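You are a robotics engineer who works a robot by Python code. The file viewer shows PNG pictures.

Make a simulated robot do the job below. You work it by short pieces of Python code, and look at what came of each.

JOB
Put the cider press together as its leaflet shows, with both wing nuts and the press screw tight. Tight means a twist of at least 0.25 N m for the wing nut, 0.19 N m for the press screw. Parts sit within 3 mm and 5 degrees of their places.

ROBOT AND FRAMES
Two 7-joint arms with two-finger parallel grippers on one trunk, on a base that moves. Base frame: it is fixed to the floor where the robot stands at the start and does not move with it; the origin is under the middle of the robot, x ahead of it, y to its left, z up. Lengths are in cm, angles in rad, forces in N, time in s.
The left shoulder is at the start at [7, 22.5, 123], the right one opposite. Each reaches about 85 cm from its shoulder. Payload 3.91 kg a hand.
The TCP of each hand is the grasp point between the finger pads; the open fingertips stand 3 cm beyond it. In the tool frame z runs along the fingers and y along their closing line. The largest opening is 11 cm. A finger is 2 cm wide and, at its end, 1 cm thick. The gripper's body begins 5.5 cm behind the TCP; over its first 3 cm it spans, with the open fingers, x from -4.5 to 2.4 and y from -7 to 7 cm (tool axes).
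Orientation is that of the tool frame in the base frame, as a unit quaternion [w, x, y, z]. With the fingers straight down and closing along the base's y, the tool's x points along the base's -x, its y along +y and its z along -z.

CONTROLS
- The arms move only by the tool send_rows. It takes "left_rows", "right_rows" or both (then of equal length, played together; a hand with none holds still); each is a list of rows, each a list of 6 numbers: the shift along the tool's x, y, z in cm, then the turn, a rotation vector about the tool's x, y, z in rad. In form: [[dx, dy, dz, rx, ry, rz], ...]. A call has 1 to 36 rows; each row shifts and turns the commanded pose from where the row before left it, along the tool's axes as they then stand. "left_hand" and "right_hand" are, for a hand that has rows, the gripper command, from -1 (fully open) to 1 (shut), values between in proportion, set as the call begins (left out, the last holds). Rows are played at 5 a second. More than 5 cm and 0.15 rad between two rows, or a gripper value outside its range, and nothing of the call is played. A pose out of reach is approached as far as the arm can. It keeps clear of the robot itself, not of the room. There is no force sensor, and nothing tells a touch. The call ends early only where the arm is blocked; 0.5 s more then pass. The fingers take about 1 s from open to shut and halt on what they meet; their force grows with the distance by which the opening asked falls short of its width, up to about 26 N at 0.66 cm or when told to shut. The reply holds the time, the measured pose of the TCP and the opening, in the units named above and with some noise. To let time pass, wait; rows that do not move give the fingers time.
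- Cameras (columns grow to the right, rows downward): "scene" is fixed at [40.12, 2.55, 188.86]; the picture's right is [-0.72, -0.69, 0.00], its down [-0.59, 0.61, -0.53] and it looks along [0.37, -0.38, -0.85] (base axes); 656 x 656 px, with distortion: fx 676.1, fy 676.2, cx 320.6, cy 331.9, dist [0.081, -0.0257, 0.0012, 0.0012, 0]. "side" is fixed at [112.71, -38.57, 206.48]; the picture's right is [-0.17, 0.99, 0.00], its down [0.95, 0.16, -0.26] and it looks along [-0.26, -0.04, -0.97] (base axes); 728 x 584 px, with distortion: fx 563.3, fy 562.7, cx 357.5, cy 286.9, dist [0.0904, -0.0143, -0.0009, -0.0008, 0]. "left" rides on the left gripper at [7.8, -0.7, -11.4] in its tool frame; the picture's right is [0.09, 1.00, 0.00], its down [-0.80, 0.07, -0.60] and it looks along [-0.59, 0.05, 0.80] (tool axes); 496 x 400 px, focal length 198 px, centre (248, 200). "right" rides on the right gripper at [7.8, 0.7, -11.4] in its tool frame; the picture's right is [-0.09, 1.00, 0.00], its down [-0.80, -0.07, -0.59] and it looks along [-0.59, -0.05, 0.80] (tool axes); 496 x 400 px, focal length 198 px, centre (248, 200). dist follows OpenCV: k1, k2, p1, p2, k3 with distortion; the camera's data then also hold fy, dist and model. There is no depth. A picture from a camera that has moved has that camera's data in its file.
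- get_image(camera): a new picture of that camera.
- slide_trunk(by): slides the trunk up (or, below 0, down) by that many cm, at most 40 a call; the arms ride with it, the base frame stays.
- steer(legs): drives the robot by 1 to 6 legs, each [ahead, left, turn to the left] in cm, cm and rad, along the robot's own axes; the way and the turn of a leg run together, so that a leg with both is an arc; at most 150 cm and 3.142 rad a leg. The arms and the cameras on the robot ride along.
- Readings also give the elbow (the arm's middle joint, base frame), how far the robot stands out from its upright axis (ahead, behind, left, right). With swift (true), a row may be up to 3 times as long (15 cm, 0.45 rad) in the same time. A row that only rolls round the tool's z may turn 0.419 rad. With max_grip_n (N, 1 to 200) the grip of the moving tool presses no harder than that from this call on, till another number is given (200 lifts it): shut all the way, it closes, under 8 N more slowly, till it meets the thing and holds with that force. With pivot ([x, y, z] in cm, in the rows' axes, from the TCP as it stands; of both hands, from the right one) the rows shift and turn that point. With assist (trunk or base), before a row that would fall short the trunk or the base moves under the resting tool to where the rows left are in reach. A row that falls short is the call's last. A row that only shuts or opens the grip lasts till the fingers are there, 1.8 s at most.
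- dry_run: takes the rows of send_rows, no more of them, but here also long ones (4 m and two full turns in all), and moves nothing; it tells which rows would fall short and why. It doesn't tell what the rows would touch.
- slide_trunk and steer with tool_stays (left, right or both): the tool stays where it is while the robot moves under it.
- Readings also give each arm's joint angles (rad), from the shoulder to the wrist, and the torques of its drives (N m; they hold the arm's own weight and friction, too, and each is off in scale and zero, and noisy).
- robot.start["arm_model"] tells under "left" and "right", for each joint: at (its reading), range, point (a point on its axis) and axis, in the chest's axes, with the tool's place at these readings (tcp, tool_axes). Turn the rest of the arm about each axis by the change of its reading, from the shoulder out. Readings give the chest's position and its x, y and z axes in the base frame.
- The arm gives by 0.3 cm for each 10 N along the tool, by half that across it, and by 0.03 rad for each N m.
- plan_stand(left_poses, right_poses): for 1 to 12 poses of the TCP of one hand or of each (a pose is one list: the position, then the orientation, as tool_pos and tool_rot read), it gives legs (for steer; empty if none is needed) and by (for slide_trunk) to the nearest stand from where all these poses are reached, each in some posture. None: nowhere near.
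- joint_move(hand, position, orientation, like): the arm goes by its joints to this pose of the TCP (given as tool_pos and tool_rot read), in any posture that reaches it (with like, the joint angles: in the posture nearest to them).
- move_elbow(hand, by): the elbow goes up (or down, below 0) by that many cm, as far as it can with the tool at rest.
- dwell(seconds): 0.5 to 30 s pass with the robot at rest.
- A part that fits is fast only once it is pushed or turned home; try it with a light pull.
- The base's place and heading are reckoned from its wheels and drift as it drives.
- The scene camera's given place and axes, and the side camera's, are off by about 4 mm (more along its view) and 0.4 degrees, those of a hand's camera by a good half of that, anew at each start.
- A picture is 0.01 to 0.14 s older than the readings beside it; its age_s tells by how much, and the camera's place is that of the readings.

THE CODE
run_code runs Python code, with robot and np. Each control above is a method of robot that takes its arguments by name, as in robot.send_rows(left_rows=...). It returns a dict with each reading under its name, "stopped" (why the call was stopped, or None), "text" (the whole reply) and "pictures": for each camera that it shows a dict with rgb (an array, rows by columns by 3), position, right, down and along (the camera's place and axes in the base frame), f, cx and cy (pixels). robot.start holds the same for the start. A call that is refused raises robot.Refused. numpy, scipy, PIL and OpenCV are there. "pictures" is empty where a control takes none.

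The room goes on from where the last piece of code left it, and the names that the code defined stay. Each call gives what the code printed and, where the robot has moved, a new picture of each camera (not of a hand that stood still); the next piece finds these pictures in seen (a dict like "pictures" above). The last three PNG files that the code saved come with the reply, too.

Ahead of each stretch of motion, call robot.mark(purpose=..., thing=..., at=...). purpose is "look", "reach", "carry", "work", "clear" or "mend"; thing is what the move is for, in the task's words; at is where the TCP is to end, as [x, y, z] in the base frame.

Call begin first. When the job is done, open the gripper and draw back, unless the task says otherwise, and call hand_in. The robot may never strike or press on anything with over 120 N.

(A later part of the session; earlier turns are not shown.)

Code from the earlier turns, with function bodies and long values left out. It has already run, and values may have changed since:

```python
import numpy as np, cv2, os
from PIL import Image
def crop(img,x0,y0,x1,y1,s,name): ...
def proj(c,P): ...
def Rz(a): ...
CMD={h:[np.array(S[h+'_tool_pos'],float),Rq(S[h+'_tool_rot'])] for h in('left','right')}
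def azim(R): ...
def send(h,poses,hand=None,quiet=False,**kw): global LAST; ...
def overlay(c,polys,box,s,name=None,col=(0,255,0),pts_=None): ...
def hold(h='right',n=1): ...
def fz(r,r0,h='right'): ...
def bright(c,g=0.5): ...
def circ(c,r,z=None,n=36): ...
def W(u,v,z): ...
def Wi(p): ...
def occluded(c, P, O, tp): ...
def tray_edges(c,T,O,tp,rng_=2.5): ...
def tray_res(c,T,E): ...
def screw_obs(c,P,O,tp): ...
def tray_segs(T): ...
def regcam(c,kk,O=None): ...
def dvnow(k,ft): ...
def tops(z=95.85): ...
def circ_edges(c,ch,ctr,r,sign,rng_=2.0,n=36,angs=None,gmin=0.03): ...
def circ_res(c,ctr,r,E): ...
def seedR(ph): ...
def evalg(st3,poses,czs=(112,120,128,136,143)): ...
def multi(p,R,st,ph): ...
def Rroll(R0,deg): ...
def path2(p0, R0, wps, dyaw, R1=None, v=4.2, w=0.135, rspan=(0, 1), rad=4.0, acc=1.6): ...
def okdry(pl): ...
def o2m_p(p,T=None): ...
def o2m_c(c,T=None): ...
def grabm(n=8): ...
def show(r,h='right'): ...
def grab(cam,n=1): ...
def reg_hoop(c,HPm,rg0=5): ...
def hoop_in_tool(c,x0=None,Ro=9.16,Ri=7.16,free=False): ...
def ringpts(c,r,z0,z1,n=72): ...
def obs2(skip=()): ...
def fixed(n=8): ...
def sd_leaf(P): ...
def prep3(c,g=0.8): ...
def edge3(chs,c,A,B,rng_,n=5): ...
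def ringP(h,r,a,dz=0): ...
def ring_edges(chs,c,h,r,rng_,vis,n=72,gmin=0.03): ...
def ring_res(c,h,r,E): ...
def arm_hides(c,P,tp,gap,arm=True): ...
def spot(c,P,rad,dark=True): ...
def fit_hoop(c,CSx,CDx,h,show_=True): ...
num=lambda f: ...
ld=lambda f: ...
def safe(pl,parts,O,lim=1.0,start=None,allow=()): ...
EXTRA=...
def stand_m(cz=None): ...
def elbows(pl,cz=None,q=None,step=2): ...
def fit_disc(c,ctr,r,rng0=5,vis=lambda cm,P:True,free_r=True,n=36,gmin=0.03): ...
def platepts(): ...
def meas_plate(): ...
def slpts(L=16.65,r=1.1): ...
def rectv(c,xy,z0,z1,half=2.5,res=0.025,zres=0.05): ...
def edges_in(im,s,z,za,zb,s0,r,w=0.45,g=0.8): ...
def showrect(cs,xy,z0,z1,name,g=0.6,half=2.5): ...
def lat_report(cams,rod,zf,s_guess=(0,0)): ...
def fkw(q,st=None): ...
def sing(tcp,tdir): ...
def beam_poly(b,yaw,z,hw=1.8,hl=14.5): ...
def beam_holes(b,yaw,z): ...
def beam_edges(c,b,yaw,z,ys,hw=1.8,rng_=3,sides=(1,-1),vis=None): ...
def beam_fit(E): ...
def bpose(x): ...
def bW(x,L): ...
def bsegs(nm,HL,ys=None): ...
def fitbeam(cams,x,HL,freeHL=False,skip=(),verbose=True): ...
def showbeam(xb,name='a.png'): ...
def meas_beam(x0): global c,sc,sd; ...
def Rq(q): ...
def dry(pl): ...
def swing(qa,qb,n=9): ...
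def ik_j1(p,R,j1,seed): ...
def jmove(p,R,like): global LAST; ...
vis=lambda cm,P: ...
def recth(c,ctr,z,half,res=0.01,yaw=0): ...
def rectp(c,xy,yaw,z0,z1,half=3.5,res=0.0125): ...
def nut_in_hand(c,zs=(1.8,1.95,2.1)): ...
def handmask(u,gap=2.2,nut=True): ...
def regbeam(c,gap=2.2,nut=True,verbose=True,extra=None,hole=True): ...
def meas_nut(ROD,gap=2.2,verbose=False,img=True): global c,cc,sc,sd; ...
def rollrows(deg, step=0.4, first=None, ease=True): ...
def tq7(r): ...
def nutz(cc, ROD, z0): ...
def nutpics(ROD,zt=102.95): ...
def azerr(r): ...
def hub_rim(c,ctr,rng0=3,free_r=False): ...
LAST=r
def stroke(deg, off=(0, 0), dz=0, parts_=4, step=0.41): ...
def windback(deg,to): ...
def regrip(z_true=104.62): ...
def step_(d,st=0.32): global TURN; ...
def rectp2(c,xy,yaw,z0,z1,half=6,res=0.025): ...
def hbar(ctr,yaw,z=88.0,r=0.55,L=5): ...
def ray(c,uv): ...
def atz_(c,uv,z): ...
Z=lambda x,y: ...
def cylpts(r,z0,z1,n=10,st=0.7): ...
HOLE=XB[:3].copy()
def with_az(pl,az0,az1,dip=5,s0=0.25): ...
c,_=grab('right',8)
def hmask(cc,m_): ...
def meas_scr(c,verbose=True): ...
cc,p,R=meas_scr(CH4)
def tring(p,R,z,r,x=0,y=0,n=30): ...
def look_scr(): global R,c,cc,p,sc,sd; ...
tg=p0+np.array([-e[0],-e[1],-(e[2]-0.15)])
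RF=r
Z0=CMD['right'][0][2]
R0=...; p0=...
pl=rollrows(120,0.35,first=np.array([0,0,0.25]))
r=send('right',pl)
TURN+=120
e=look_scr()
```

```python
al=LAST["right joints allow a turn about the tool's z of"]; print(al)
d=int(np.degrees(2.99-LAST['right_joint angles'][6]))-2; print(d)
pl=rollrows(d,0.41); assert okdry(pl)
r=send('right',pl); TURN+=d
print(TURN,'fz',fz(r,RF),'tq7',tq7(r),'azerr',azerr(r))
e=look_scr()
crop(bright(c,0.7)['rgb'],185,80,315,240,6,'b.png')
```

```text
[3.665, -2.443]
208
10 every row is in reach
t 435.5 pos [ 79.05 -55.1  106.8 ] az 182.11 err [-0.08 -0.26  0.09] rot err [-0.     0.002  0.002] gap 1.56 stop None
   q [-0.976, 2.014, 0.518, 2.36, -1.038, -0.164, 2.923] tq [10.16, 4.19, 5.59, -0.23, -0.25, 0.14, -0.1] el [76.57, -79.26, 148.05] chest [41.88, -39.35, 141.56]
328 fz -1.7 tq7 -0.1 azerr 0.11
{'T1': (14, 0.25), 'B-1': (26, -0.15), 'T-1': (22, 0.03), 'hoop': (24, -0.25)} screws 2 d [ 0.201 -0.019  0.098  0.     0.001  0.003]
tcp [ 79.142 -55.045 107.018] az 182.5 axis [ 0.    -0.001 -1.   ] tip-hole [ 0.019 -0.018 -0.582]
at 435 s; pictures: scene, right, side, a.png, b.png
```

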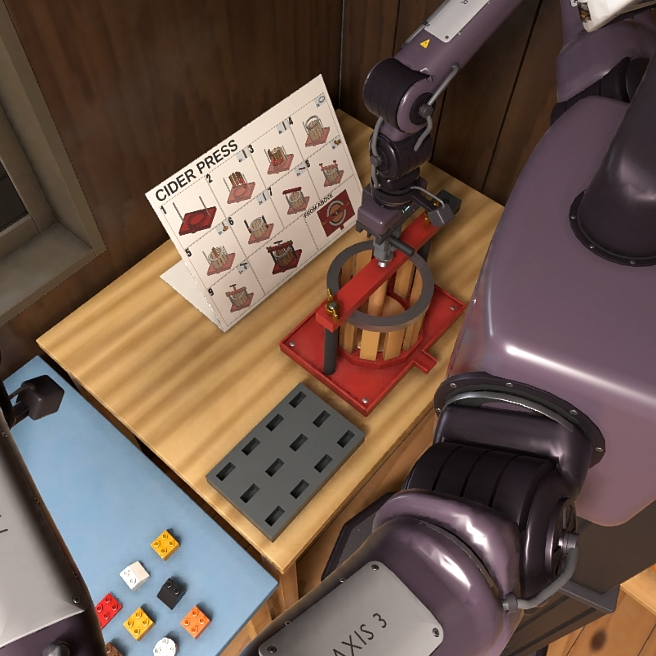

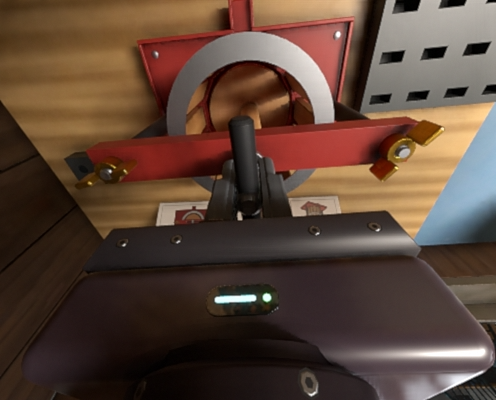

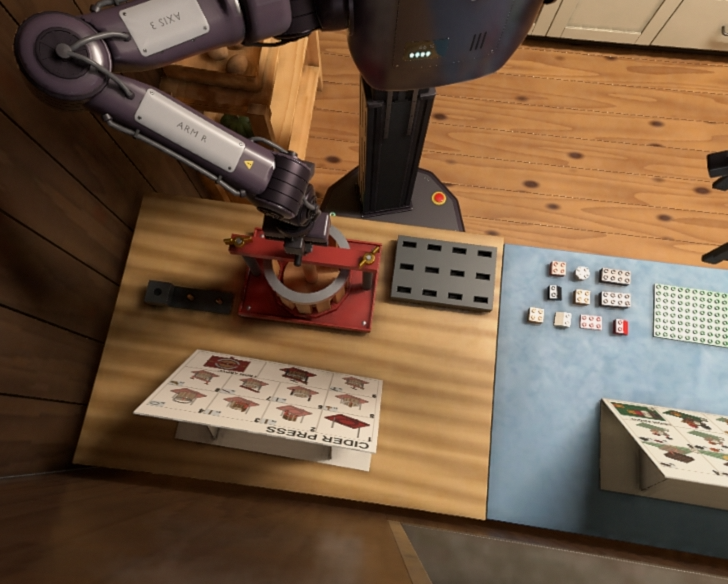

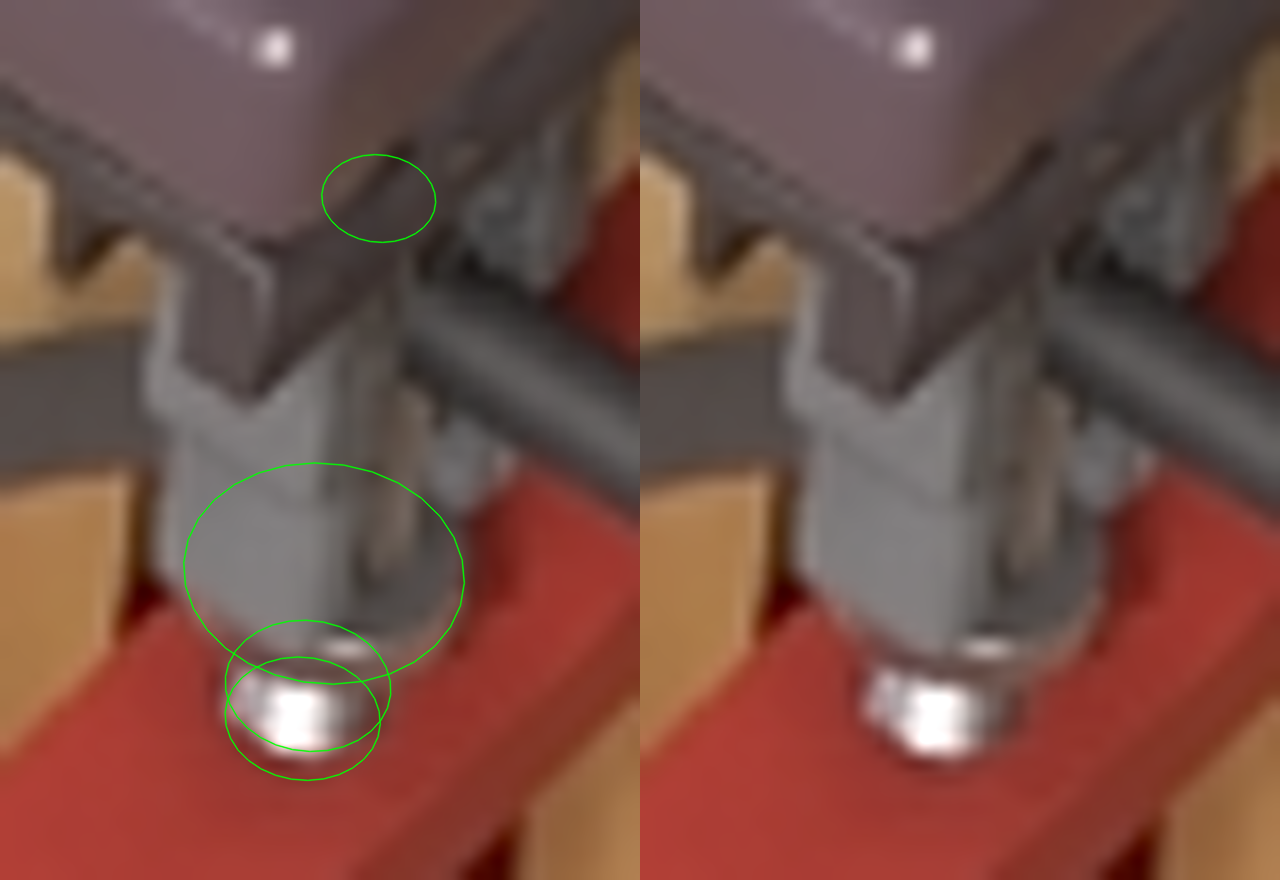

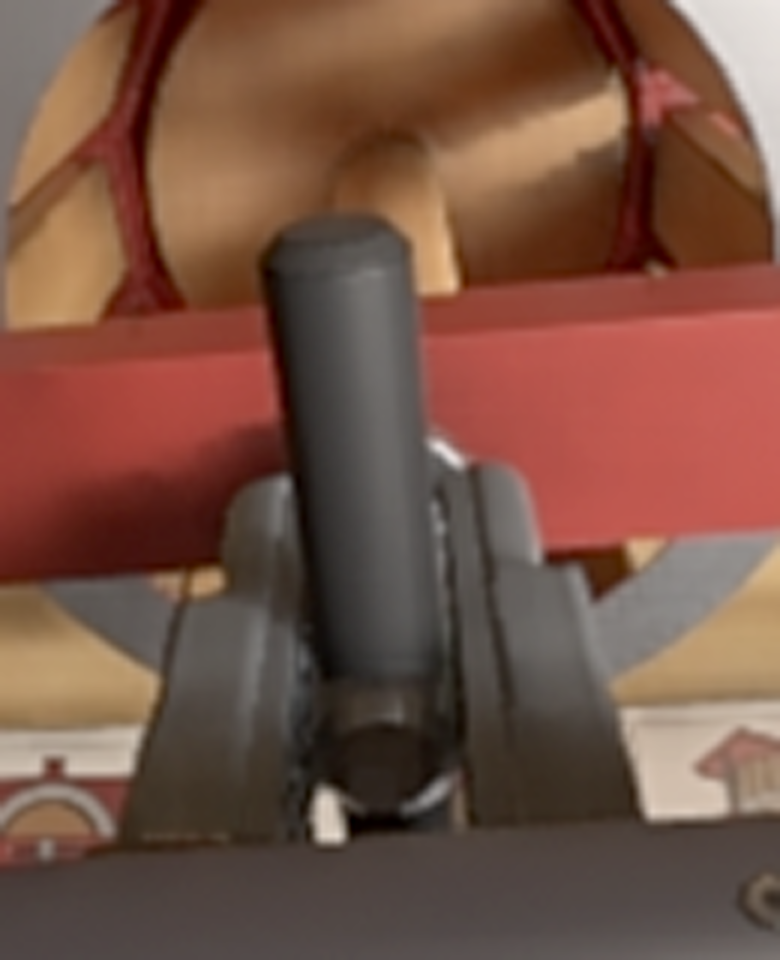

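```python
def roll2(deg,sh0=(0,0,0),sh1=(0,0,0),step=0.41):
    # a roll about the tool's z (deg>0 clockwise) that eases in and out; shifts ride on the first and last rows
    p,R=CMD['right'][0].copy(),CMD['right'][1].copy(); a=np.radians(abs(deg)); sg=np.sign(deg); out=[]
    p=p+sh0; R=R@Rz(sg*0.14); out.append((p.copy(),R.copy())); n=int(np.ceil((a-0.28)/step))
    for i in range(n): R=R@Rz(sg*(a-0.28)/n); out.append((p.copy(),R.copy()))
    p=p+sh1; R=R@Rz(sg*0.14); out.append((p.copy(),R.copy())); return out
def look_open():
    global c,cc,p,R
    c,_=grab('right',6)
    def hm(cc,m_):
        v_=m_-cc['position']; ray_=cc['position']+v_*np.linspace(0.4,1.0,50)[:,None]
        if min(EXTRA['nutL'](ray_).min(),EXTRA['nutR'](ray_).min())<0.3: return True
        u=proj(cc,m_)[0]
        return 200<u[0]<290 and 105<u[1]<215
    cc,p,R=regbeam(c,gap=LAST['right_finger_gap'],nut=False,verbose=True,extra=hm,hole=False)
    print('tcp',np.round(p,3),'az %.1f'%azim(R),'tcp-hole',np.round(p-HOLE,3))
r=send('right',hold(),hand=-1,quiet=True); print(r['right_finger_gap']); assert r['right_finger_gap']>10.7
pl=roll2(-337); assert okdry(pl)
r=send('right',pl); R_open=r
look_open()
crop(bright(c,0.7)['rgb'],150,80,350,240,5,'b.png')
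```

```text
10.96
16 every row is in reach
t 440.5 pos [ 78.89 -54.96 106.83] az 159.33 err [-0.24 -0.13  0.12] rot err [0.    0.    0.006] gap 10.96 stop None
   q [-0.761, 2.358, 0.178, 2.388, -0.679, -0.08, -2.852] tq [11.29, 4.41, 3.77, 0.26, -0.14, 0.36, -0.01] el [78.03, -72.83, 155.78] chest [42.01, -39.35, 141.5]
{'T1': (10, 0.22), 'B-1': (9, -0.16), 'T-1': (8, -0.05), 'hoop': (22, -0.05)} screws 1 d [ 0.196 -0.108  0.134  0.001  0.     0.   ]
tcp [ 79.06  -55.    106.966] az 159.4 tcp-hole [-0.064  0.036  5.866]
at 440 s; pictures: scene, right, side, b.png
```

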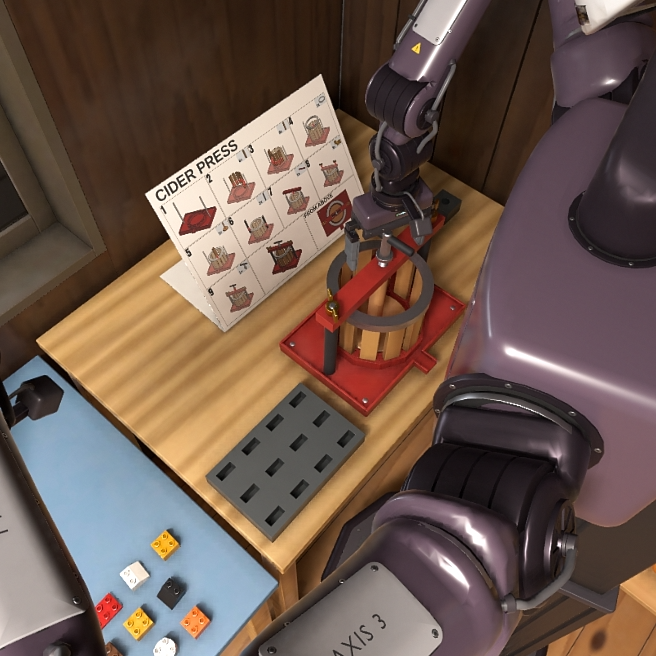

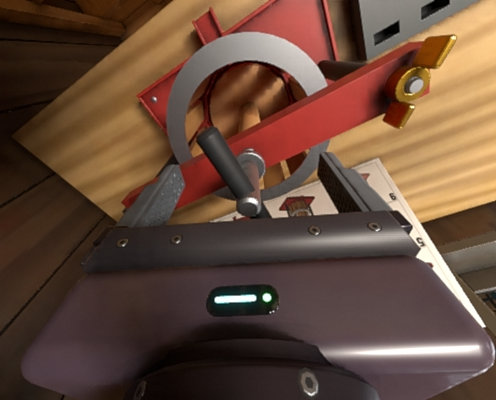

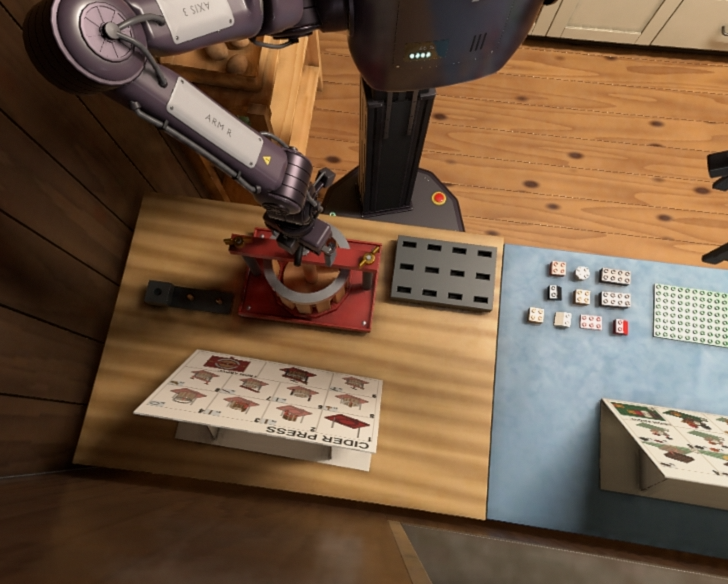

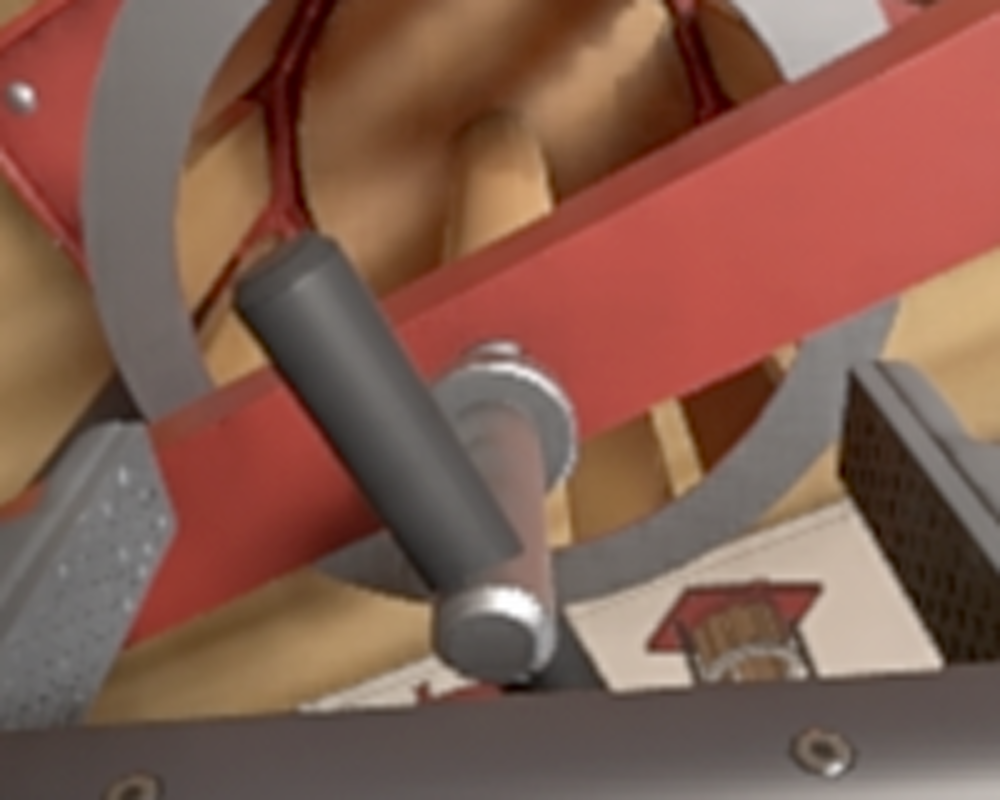

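```python
def scr_height(cc,z0,show=True):
    chs=prep3(cc); az_=np.arctan2(*(cc['position'][:2]-HOLE[:2])[::-1])
    # collar: fit the height of its outline on the camera's right side
    out={}
    vis=lambda cm,P:True
    best_=[]
    for z in np.arange(z0-0.4,z0+0.41,0.2):
        ctr,r_,n,m=fit_disc(cc,np.r_[HOLE[:2],z],1.42,rng0=2,n=36,gmin=0.02,free_r=False,vis=lambda cm,P:proj(cm,np.atleast_2d(P).mean(0))[0][0]>243 and proj(cm,np.atleast_2d(P).mean(0))[0][1]<proj(cm,np.r_[HOLE[:2],z])[0][1]+3)
        u=(cc['position'][:2]-HOLE[:2]); u/=np.linalg.norm(u)
        best_.append((round(z,2),round(float((ctr[:2]-HOLE[:2])@u),3),n))
    print(best_)
scr_height(cc,103.0)
def ring(z,r): return circ(HOLE,r,z,40)
zt=108.7
overlay(bright(cc,0.7),[ring(101.1,0.85),ring(zt-5.85,1.42),ring(zt-5.4,1.42),ring(zt,0.55)],(215,135,285,225),11,'a.png')
Zp=lambda x,y:(150+x/5,80+y/5)
for z in (108.6,108.7,108.8): print(z,atz_(cc,Zp(488,641),z)-HOLE)
```

```text
[(np.float64(102.6), -0.01, 8), (np.float64(102.8), 0.069, 9), (np.float64(103.0), -0.16, 12), (np.float64(103.2), -0.073, 12), (np.float64(103.4), 0.012, 12)]
108.6 [ 0.011 -0.117  7.5  ]
108.7 [-0.061 -0.082  7.6  ]
108.8 [-0.133 -0.047  7.7  ]
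at 440 s; pictures: a.png
```

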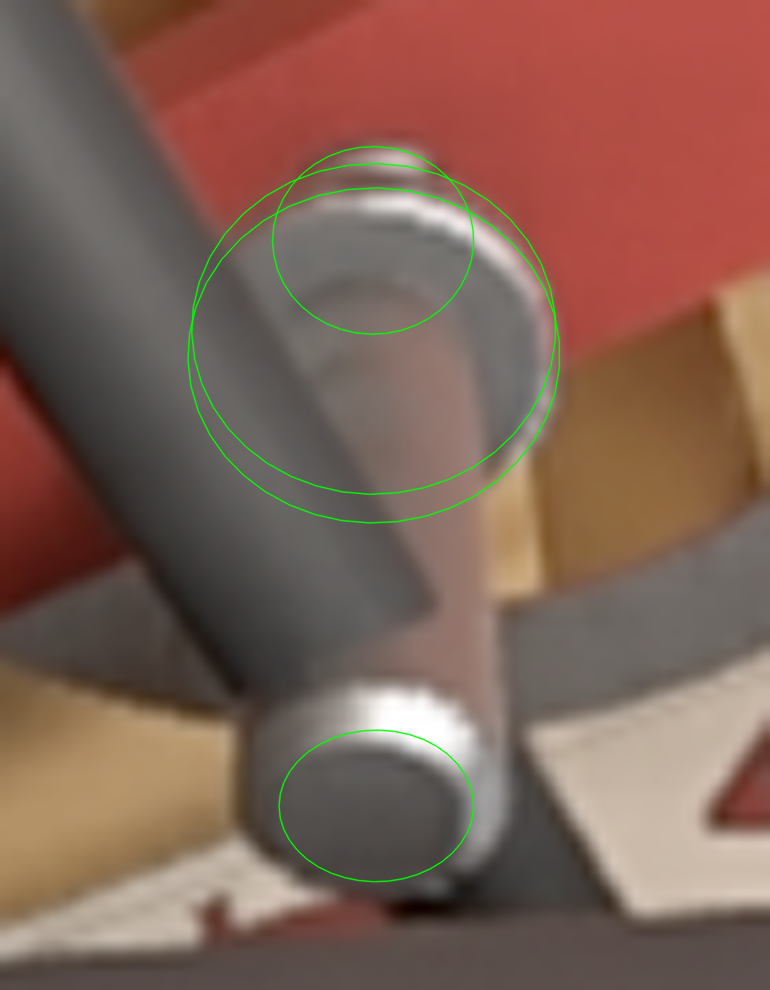

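```python
def grip_turn(dz0=0.2,dz1=0.2,lat=(0,0),maxdeg=340):
    global TURN,RF
    RF=LAST
    if np.hypot(*lat)>0.07:
        p0,R0=CMD['right']; r=send('right',[(p0+[lat[0],lat[1],0],R0)]+[(p0+[lat[0],lat[1],0],R0)]*0,quiet=True)
    r=send('right',hold(),hand=1,quiet=True); print('gap',r['right_finger_gap'],'tq7',tq7(r),'azerr',azerr(r),'fz',fz(r,RF)); assert r['right_finger_gap']<1.75
    d=min(maxdeg,int(np.degrees(2.98-r['right_joint angles'][6])))
    pl=roll2(d,(0,0,-dz0),(0,0,-dz1)); assert okdry(pl)
    r=send('right',pl); TURN=int(round(TURN+((A_prev[0]-azim(CMD['right'][1]))%360 if False else 0)))
    print('rolled',d,'fz',fz(r,RF),'tq7',tq7(r),'azerr',azerr(r)); return r
A_prev=[182.0]
r=grip_turn()
TURN=328+360+(182.0-azim(CMD['right'][1])); print('hand turn',TURN)
c,_=grab('right',8); cc,p,R=meas_scr(c); print(np.round(p-HOLE,3),p[2],azim(R))
crop(bright(c,0.7)['rgb'],185,80,315,240,6,'b.png')
```

```text
gap 1.53 tq7 -0.02 azerr 0.55 fz 1.1
16 every row is in reach
t 445.8 pos [ 78.94 -55.07 106.47] az 185.09 err [-0.19 -0.24  0.16] rot err [0.    0.    0.002] gap 1.53 stop None
   q [-0.953, 2.049, 0.469, 2.36, -0.993, -0.168, 2.88] tq [10.07, 3.62, 5.6, 0.98, 0.26, 0.45, -0.01] el [76.54, -78.55, 148.56] chest [42.11, -39.44, 141.41]
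rolled 334 fz -1.9 tq7 -0.01 azerr 0.09
hand turn 685.0
{'T1': (14, 0.33), 'B-1': (27, -0.15), 'T-1': (22, 0.05), 'hoop': (25, -0.2)} screws 2 d [ 0.334 -0.067  0.051 -0.001 -0.     0.002]
[-0.049 -0.006  5.437] 106.53682069019685 185.21409203361648
at 446 s; pictures: scene, right, side, b.png
```

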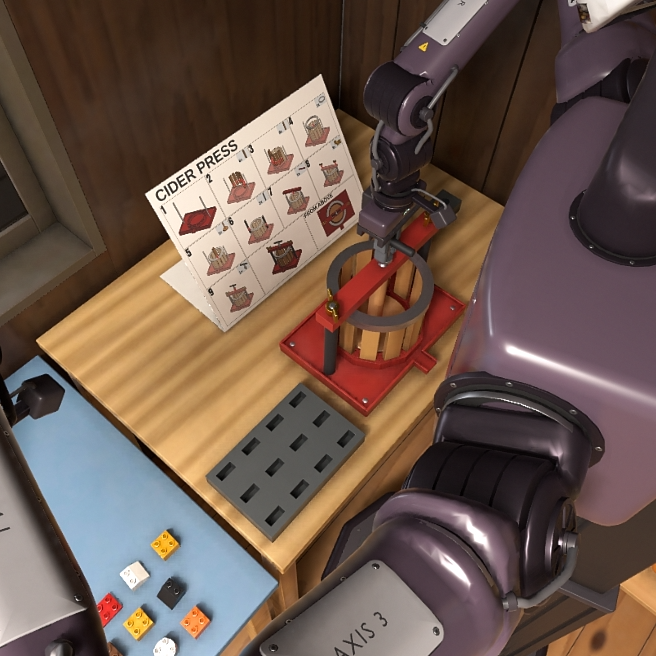

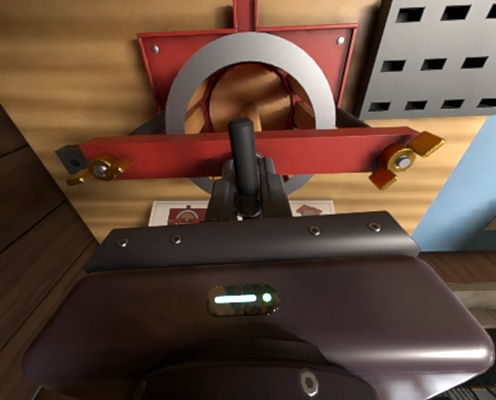

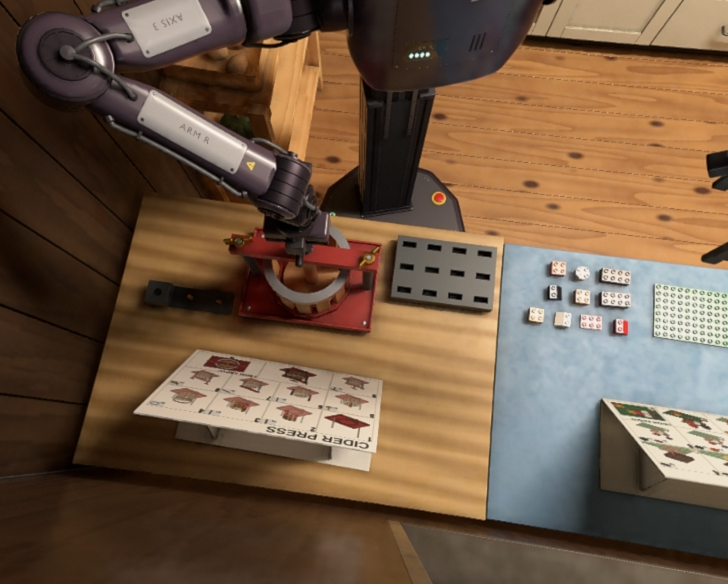

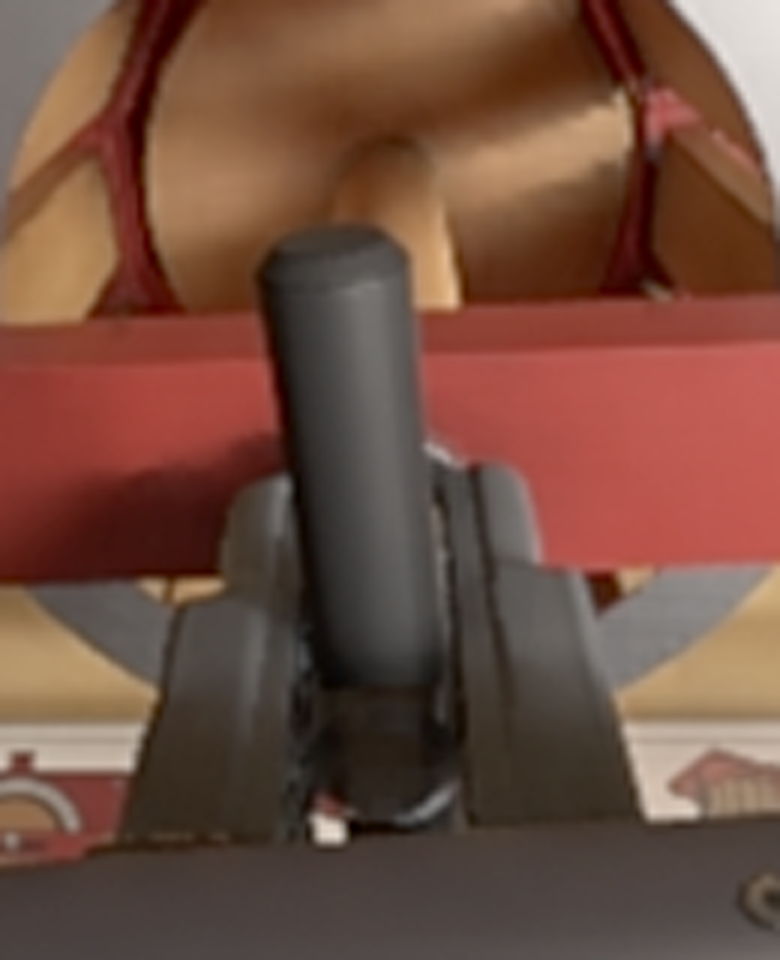

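```python
def wind(deg):
    r=send('right',hold(),hand=-1,quiet=True); print('gap',r['right_finger_gap']); assert r['right_finger_gap']>10.7
    pl=roll2(-deg); assert okdry(pl)
    return send('right',pl)
r=wind(340)
look_open()
def top_fit(cc,z0):
    out=[]
    for z in (z0-0.15,z0,z0+0.15):
        ctr,r_,n,m=fit_disc(cc,np.r_[HOLE[:2],z],0.52,rng0=2,n=24,gmin=0.02,free_r=False)
        u=(cc['position'][:2]-HOLE[:2]); u/=np.linalg.norm(u); out.append((round(z,2),round(float((ctr[:2]-HOLE[:2])@u),3),n))
    print(out)
zt=108.3
overlay(bright(cc,0.7),[ring(101.1,0.85),ring(zt-5.85,1.42),ring(zt-5.4,1.42),ring(zt,0.55)],(215,135,285,225),11,'a.png')
top_fit(cc,zt)
```

```text
gap 10.95
16 every row is in reach
t 451.0 pos [ 78.87 -54.91 106.52] az 165.58 err [-0.25 -0.08  0.21] rot err [-0.004  0.001  0.01 ] gap 10.95 stop None
   q [-0.787, 2.332, 0.202, 2.379, -0.703, -0.094, -2.967] tq [11.01, 4.13, 3.71, -0.06, -0.17, 0.36, -0.01] el [78.22, -73.09, 154.8] chest [42.03, -39.33, 141.51]
{'T1': (6, 0.35), 'T-1': (8, 0.05), 'B-1': (9, -0.15), 'hoop': (22, -0.05)} screws 1 d [ 0.147 -0.093 -0.014  0.002  0.    -0.   ]
tcp [ 79.065 -54.98  106.547] az 165.5 tcp-hole [-0.059  0.056  5.447]
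[(108.15, -0.152, 18), (108.3, -0.043, 18), (108.45, 0.049, 21)]
at 451 s; pictures: scene, right, side, a.png
```

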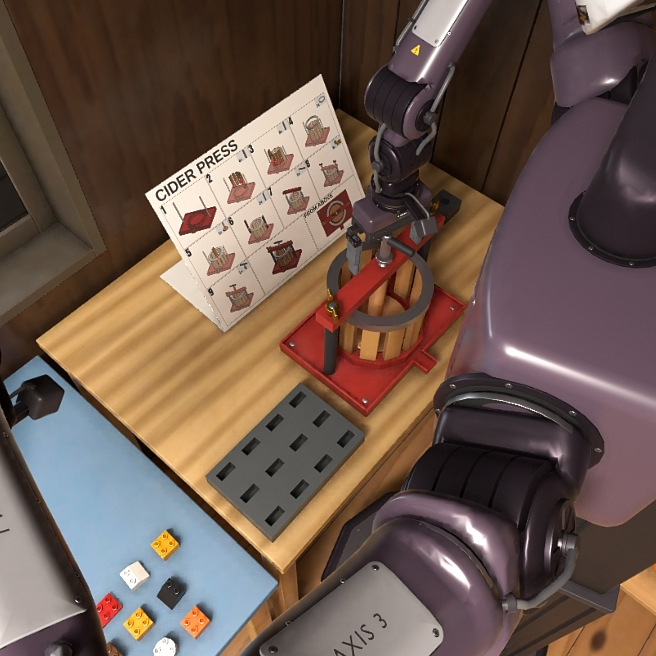

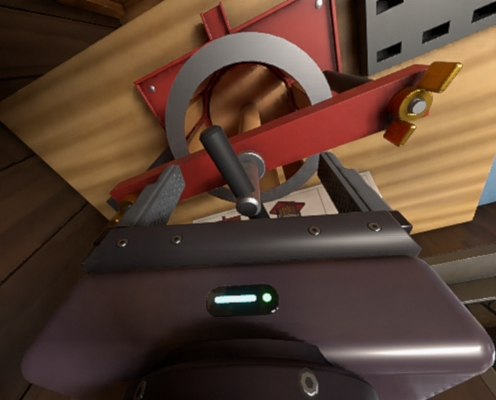

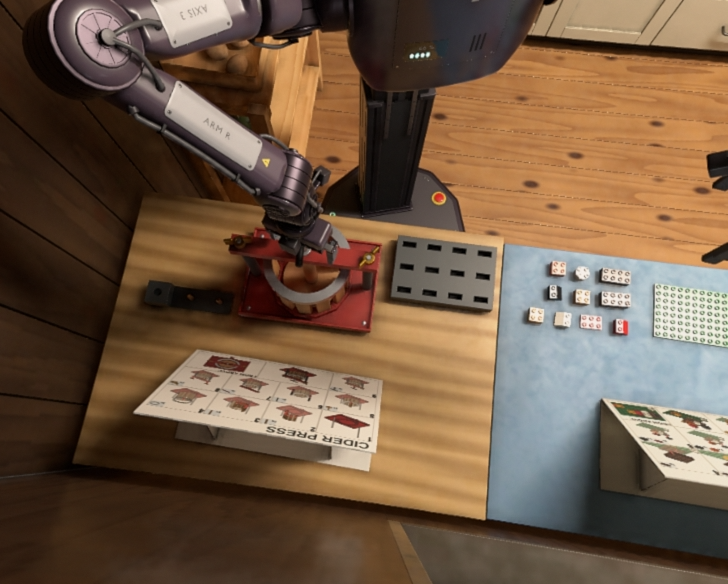

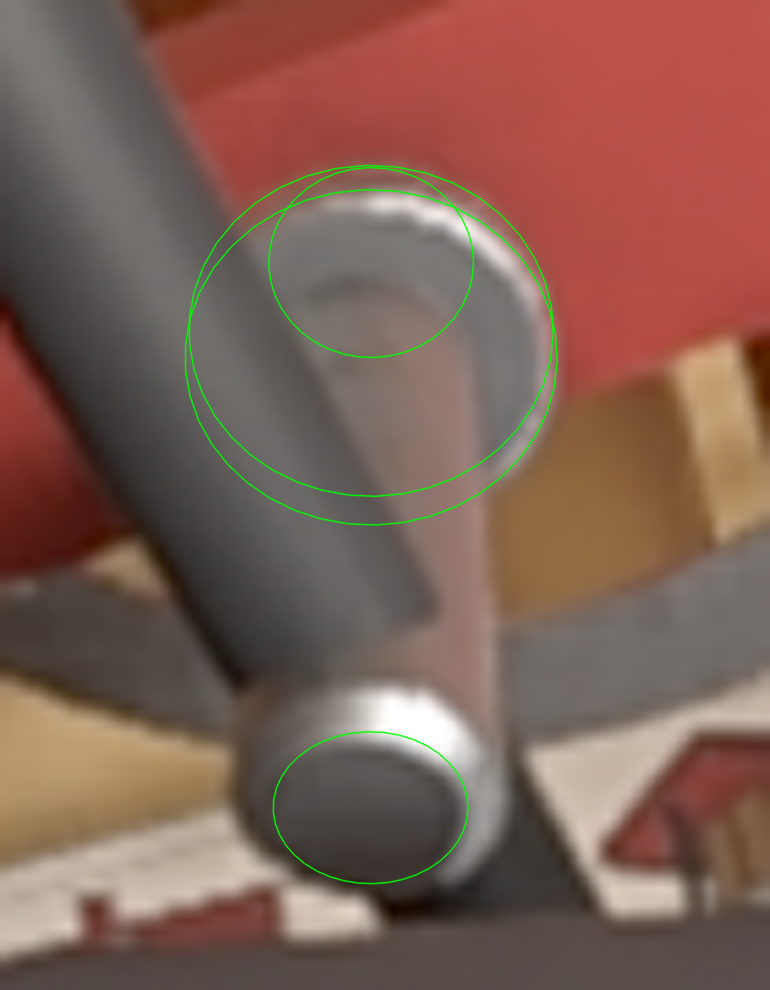

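```python
def cyc(n):
    global TURN
    r=grip_turn(0.2,0.2,maxdeg=340)
    TURN=328+360*(n-1)+(182.0-azim(CMD['right'][1])); print('hand turn',TURN)
    assert abs(tq7(r)+0.04)<0.14 and r['right_finger_gap']<1.7
    r=wind(min(340,int(np.degrees(2.97+r['right_joint angles'][6]))+5))
    look_open(); return r
r=cyc(3); top_fit(cc,107.9)
assert np.hypot(*(p-HOLE)[:2])<0.18
r=cyc(4); top_fit(cc,107.5)
zt=107.5
overlay(bright(cc,0.7),[ring(101.1,0.85),ring(zt-5.85,1.42),ring(zt-5.4,1.42),ring(zt,0.55)],(215,135,285,225),11,'a.png')
sc,sd=fixed(8); u=proj(sc,HOLE+[0,0,2])[0]
a=overlay(bright(sc,0.8),[ring(101.1,0.85),ring(zt-5.85,1.42),ring(zt-5.4,1.42),ring(zt,0.55)],(u[0]-20,u[1]-35,u[0]+20,u[1]+20),16)
b=overlay(bright(sc,0.8),[],(u[0]-20,u[1]-35,u[0]+20,u[1]+20),16)
Image.fromarray(np.hstack([a,b])).save('b.png')
```

```text
gap 1.56 tq7 -0.06 azerr 0.47 fz -0.7
16 every row is in reach
t 456.1 pos [ 78.83 -55.07 106.11] az 185.09 err [-0.3  -0.24  0.2 ] rot err [0.    0.    0.002] gap 1.56 stop None
   q [-0.983, 2.028, 0.496, 2.354, -1.007, -0.18, 2.866] tq [10.37, 3.99, 5.67, -0.8, -0.41, -0.03, 0.01] el [76.49, -79.15, 147.62] chest [42.05, -39.34, 141.34]
rolled 340 fz -2.7 tq7 0.01 azerr 0.09
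hand turn 1045.0
gap 10.98
16 every row is in reach
t 461.1 pos [ 78.89 -54.99 106.22] az 164.41 err [-0.24 -0.16  0.31] rot err [-0.002  0.002  0.007] gap 10.98 stop None
   q [-0.798, 2.349, 0.192, 2.374, -0.679, -0.099, -2.948] tq [10.78, 3.98, 3.47, 0.53, -0.04, 0.2, 0.0] el [78.52, -72.62, 154.8] chest [41.96, -39.47, 141.37]
{'T1': (6, 0.36), 'T-1': (9, 0.1), 'B-1': (10, -0.14), 'hoop': (22, -0.06)} screws 1 d [ 0.106 -0.059  0.062  0.002  0.001 -0.001]
tcp [ 79.061 -55.011 106.161] az 164.5 tcp-hole [-0.063  0.025  5.061]
[(107.75, -0.162, 20), (107.9, -0.046, 23), (108.05, 0.072, 22)]
gap 1.57 tq7 -0.07 azerr 0.54 fz -5.6
16 every row is in reach
t 466.6 pos [ 78.7  -55.08 105.73] az 185.09 err [-0.43 -0.25  0.22] rot err [0.002 0.    0.002] gap 1.57 stop None
   q [-0.974, 2.063, 0.459, 2.346, -0.965, -0.18, 2.873] tq [9.56, 3.15, 5.17, 0.42, 0.38, 0.25, 0.0] el [77.24, -78.26, 148.65] chest [41.93, -39.44, 141.63]
rolled 339 fz -1.0 tq7 0.0 azerr 0.09
hand turn 1405.0
gap 10.98
16 every row is in reach
t 471.8 pos [ 78.83 -55.01 105.57] az 164.41 err [-0.3  -0.18  0.06] rot err [-0.004  0.003  0.007] gap 10.98 stop None
   q [-0.819, 2.349, 0.192, 2.363, -0.67, -0.108, -2.955] tq [10.98, 3.3, 3.24, -0.12, 0.14, 0.22, -0.05] el [78.85, -72.3, 154.54] chest [41.9, -39.42, 141.41]
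{'T1': (6, 0.33), 'T-1': (9, 0.05), 'B-1': (10, -0.18), 'hoop': (23, -0.09)} screws 1 d [ 0.135 -0.131  0.055  0.001  0.001  0.   ]
tcp [ 79.041 -55.06  105.722] az 164.5 tcp-hole [-0.083 -0.024  4.622]
[(107.35, -0.165, 17), (107.5, -0.045, 18), (107.65, 0.065, 19)]
at 472 s; pictures: scene, right, side, a.png, b.png
```

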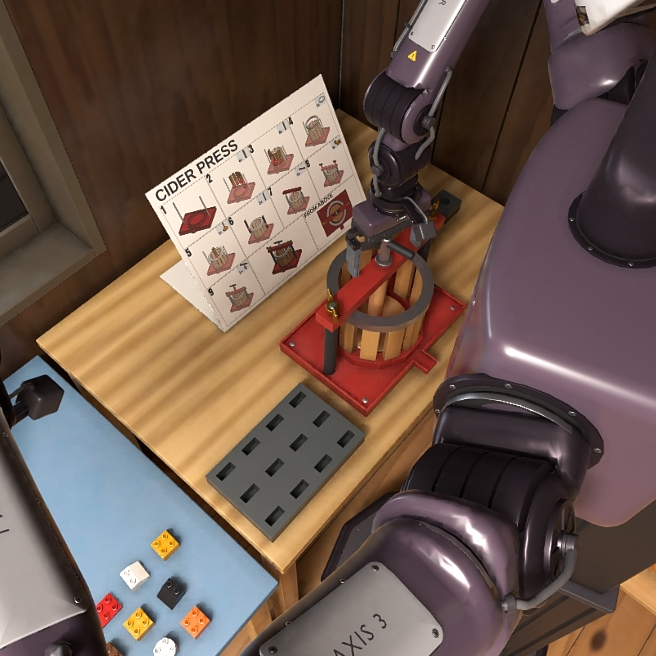

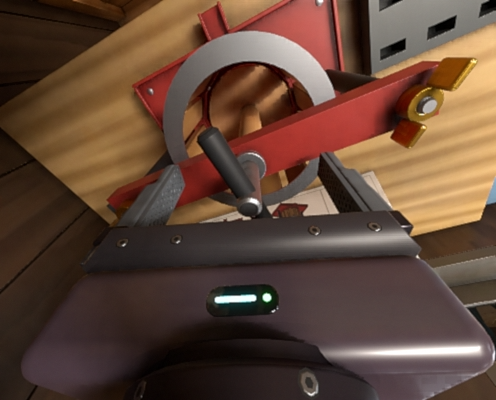

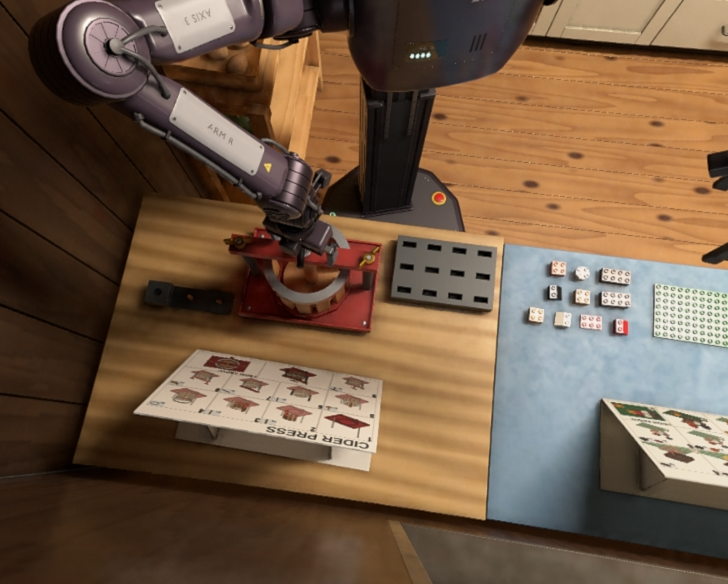

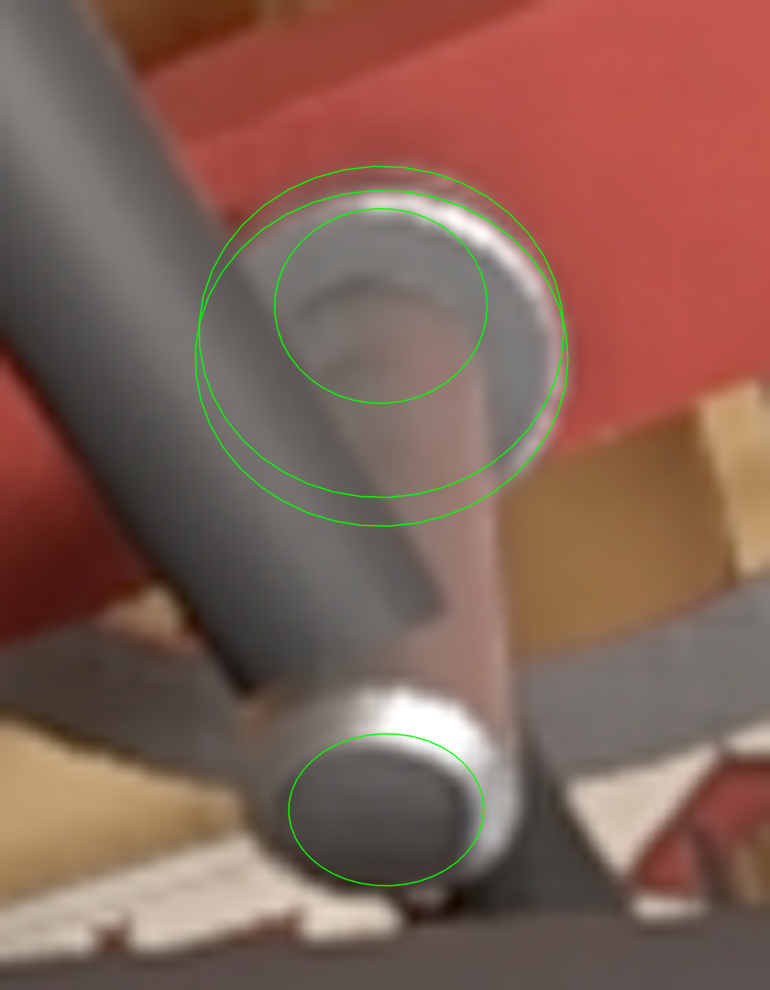

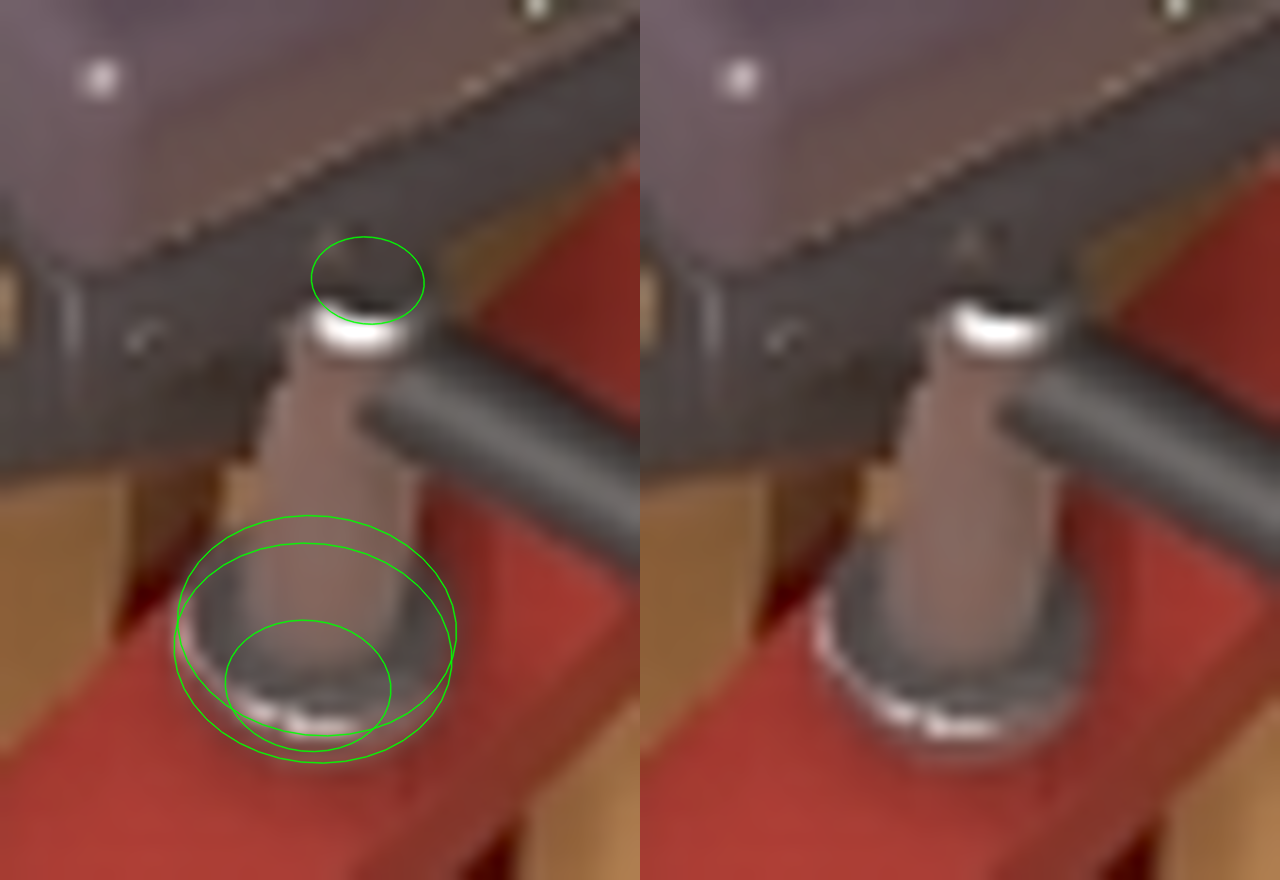

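```python
r=grip_turn(0.2,0.15,maxdeg=290)
TURN=1440-14+290-1+0.; TURN=328+360*4+(182.0-azim(CMD['right'][1])); print('hand turn',TURN)
for k in range(2):
    if abs(tq7(r)+0.03)>0.12 or r['right_finger_gap']>1.66: break
    d=min(25,int(np.degrees(2.98-r['right_joint angles'][6])))
    r=step_(d,0.3)
c,_=grab('right',8); cc,p,R=meas_scr(c); print(np.round(p-HOLE,3),p[2],azim(R))
```

```text
gap 1.56 tq7 0.05 azerr 0.41 fz -5.0
14 every row is in reach
t 476.3 pos [ 79.01 -55.24 105.32] az 233.83 err [-0.12 -0.41  0.16] rot err [-0.003  0.001 -0.003] gap 1.55 stop None
   q [-0.956, 2.105, 0.412, 2.342, -0.918, -0.178, 2.032] tq [9.38, 4.03, 5.19, 1.95, 0.47, 0.82, -0.02] el [77.82, -77.74, 149.31] chest [41.99, -39.48, 141.48]
rolled 290 fz -2.5 tq7 -0.02 azerr -0.17
hand turn 1716.0
1741.0 tq7 -0.06 az 0.02 gap 1.55 fz -6.4 [0.524, -5.585]
1766.0 tq7 -0.04 az 0.4 gap 1.55 fz -6.9 [0.175, -5.934]
{'T1': (15, 0.29), 'B-1': (27, -0.18), 'T-1': (21, 0.08), 'hoop': (25, -0.25)} screws 2 d [ 0.184 -0.023  0.143  0.001  0.001  0.003]
[-0.117 -0.026  4.289] 105.38940784965375 184.65244277765532
at 478 s; pictures: scene, right, side
```

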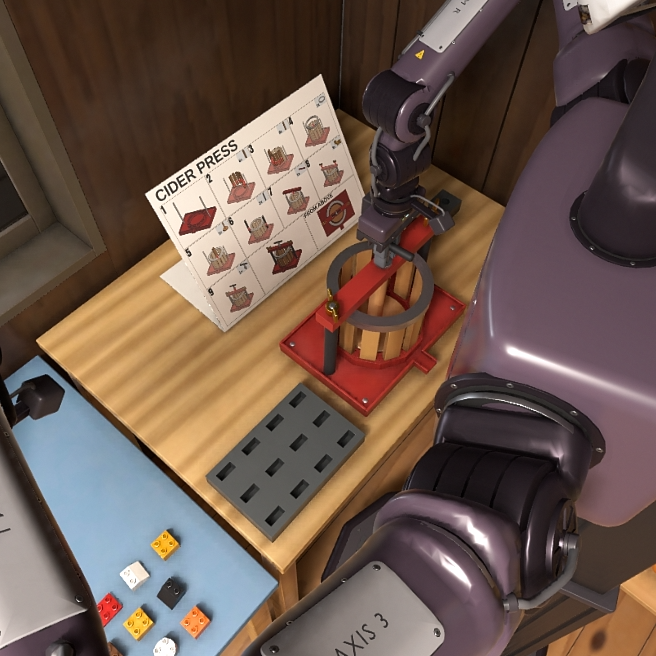

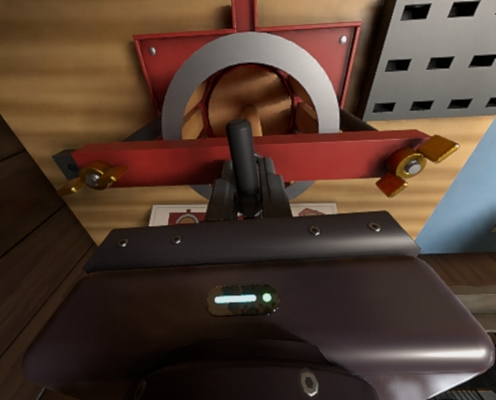

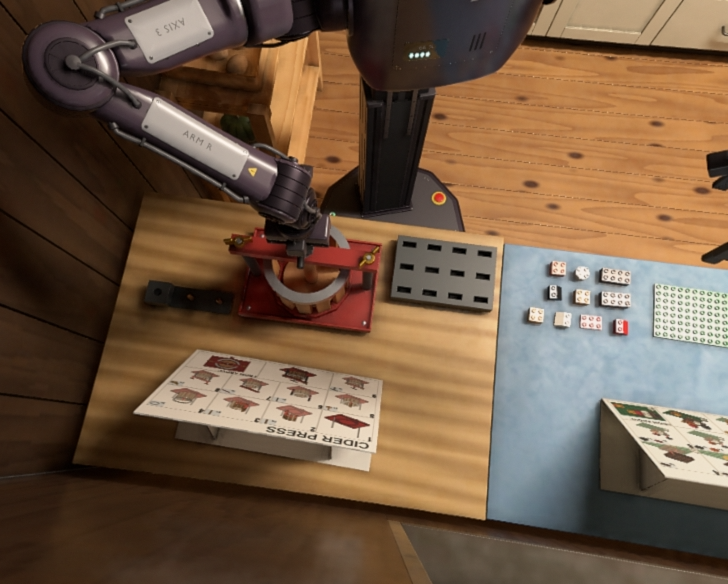

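```python
r=send('right',hold(),hand=-1,quiet=True); assert r['right_finger_gap']>10.7
pl=roll2(-180,sh0=(0.04,0.02,-0.03)); assert okdry(pl)
r=send('right',pl); R_open=r
look_open(); top_fit(cc,107.15)
zt=107.15
overlay(bright(cc,0.7),[ring(101.1,1.42),ring(zt-5.4,1.42),ring(zt,0.55)],(215,135,285,225),11,'a.png')
```

```text
9 every row is in reach
t 481.3 pos [ 79.03 -55.12 105.19] az 4.63 err [-0.14 -0.3   0.06] rot err [-0.004  0.002  0.011] gap 10.99 stop None
   q [-0.852, 2.292, 0.243, 2.353, -0.731, -0.124, -0.185] tq [11.33, 4.2, 3.59, 0.51, -0.16, 0.27, 0.0] el [78.63, -73.9, 152.97] chest [42.05, -39.45, 141.26]
{'B1': (21, -0.05), 'T1': (17, 0.1), 'T-1': (2, -0.45), 'hoop': (25, -0.05)} screws 2 d [-0.078  0.035  0.038  0.002  0.001  0.001]
tcp [ 79.039 -55.086 105.218] az 4.7 tcp-hole [-0.085 -0.05   4.118]
[(107.0, -0.053, 18), (107.15, 0.05, 19), (107.3, 0.158, 20)]
at 481 s; pictures: scene, right, side, a.png
```

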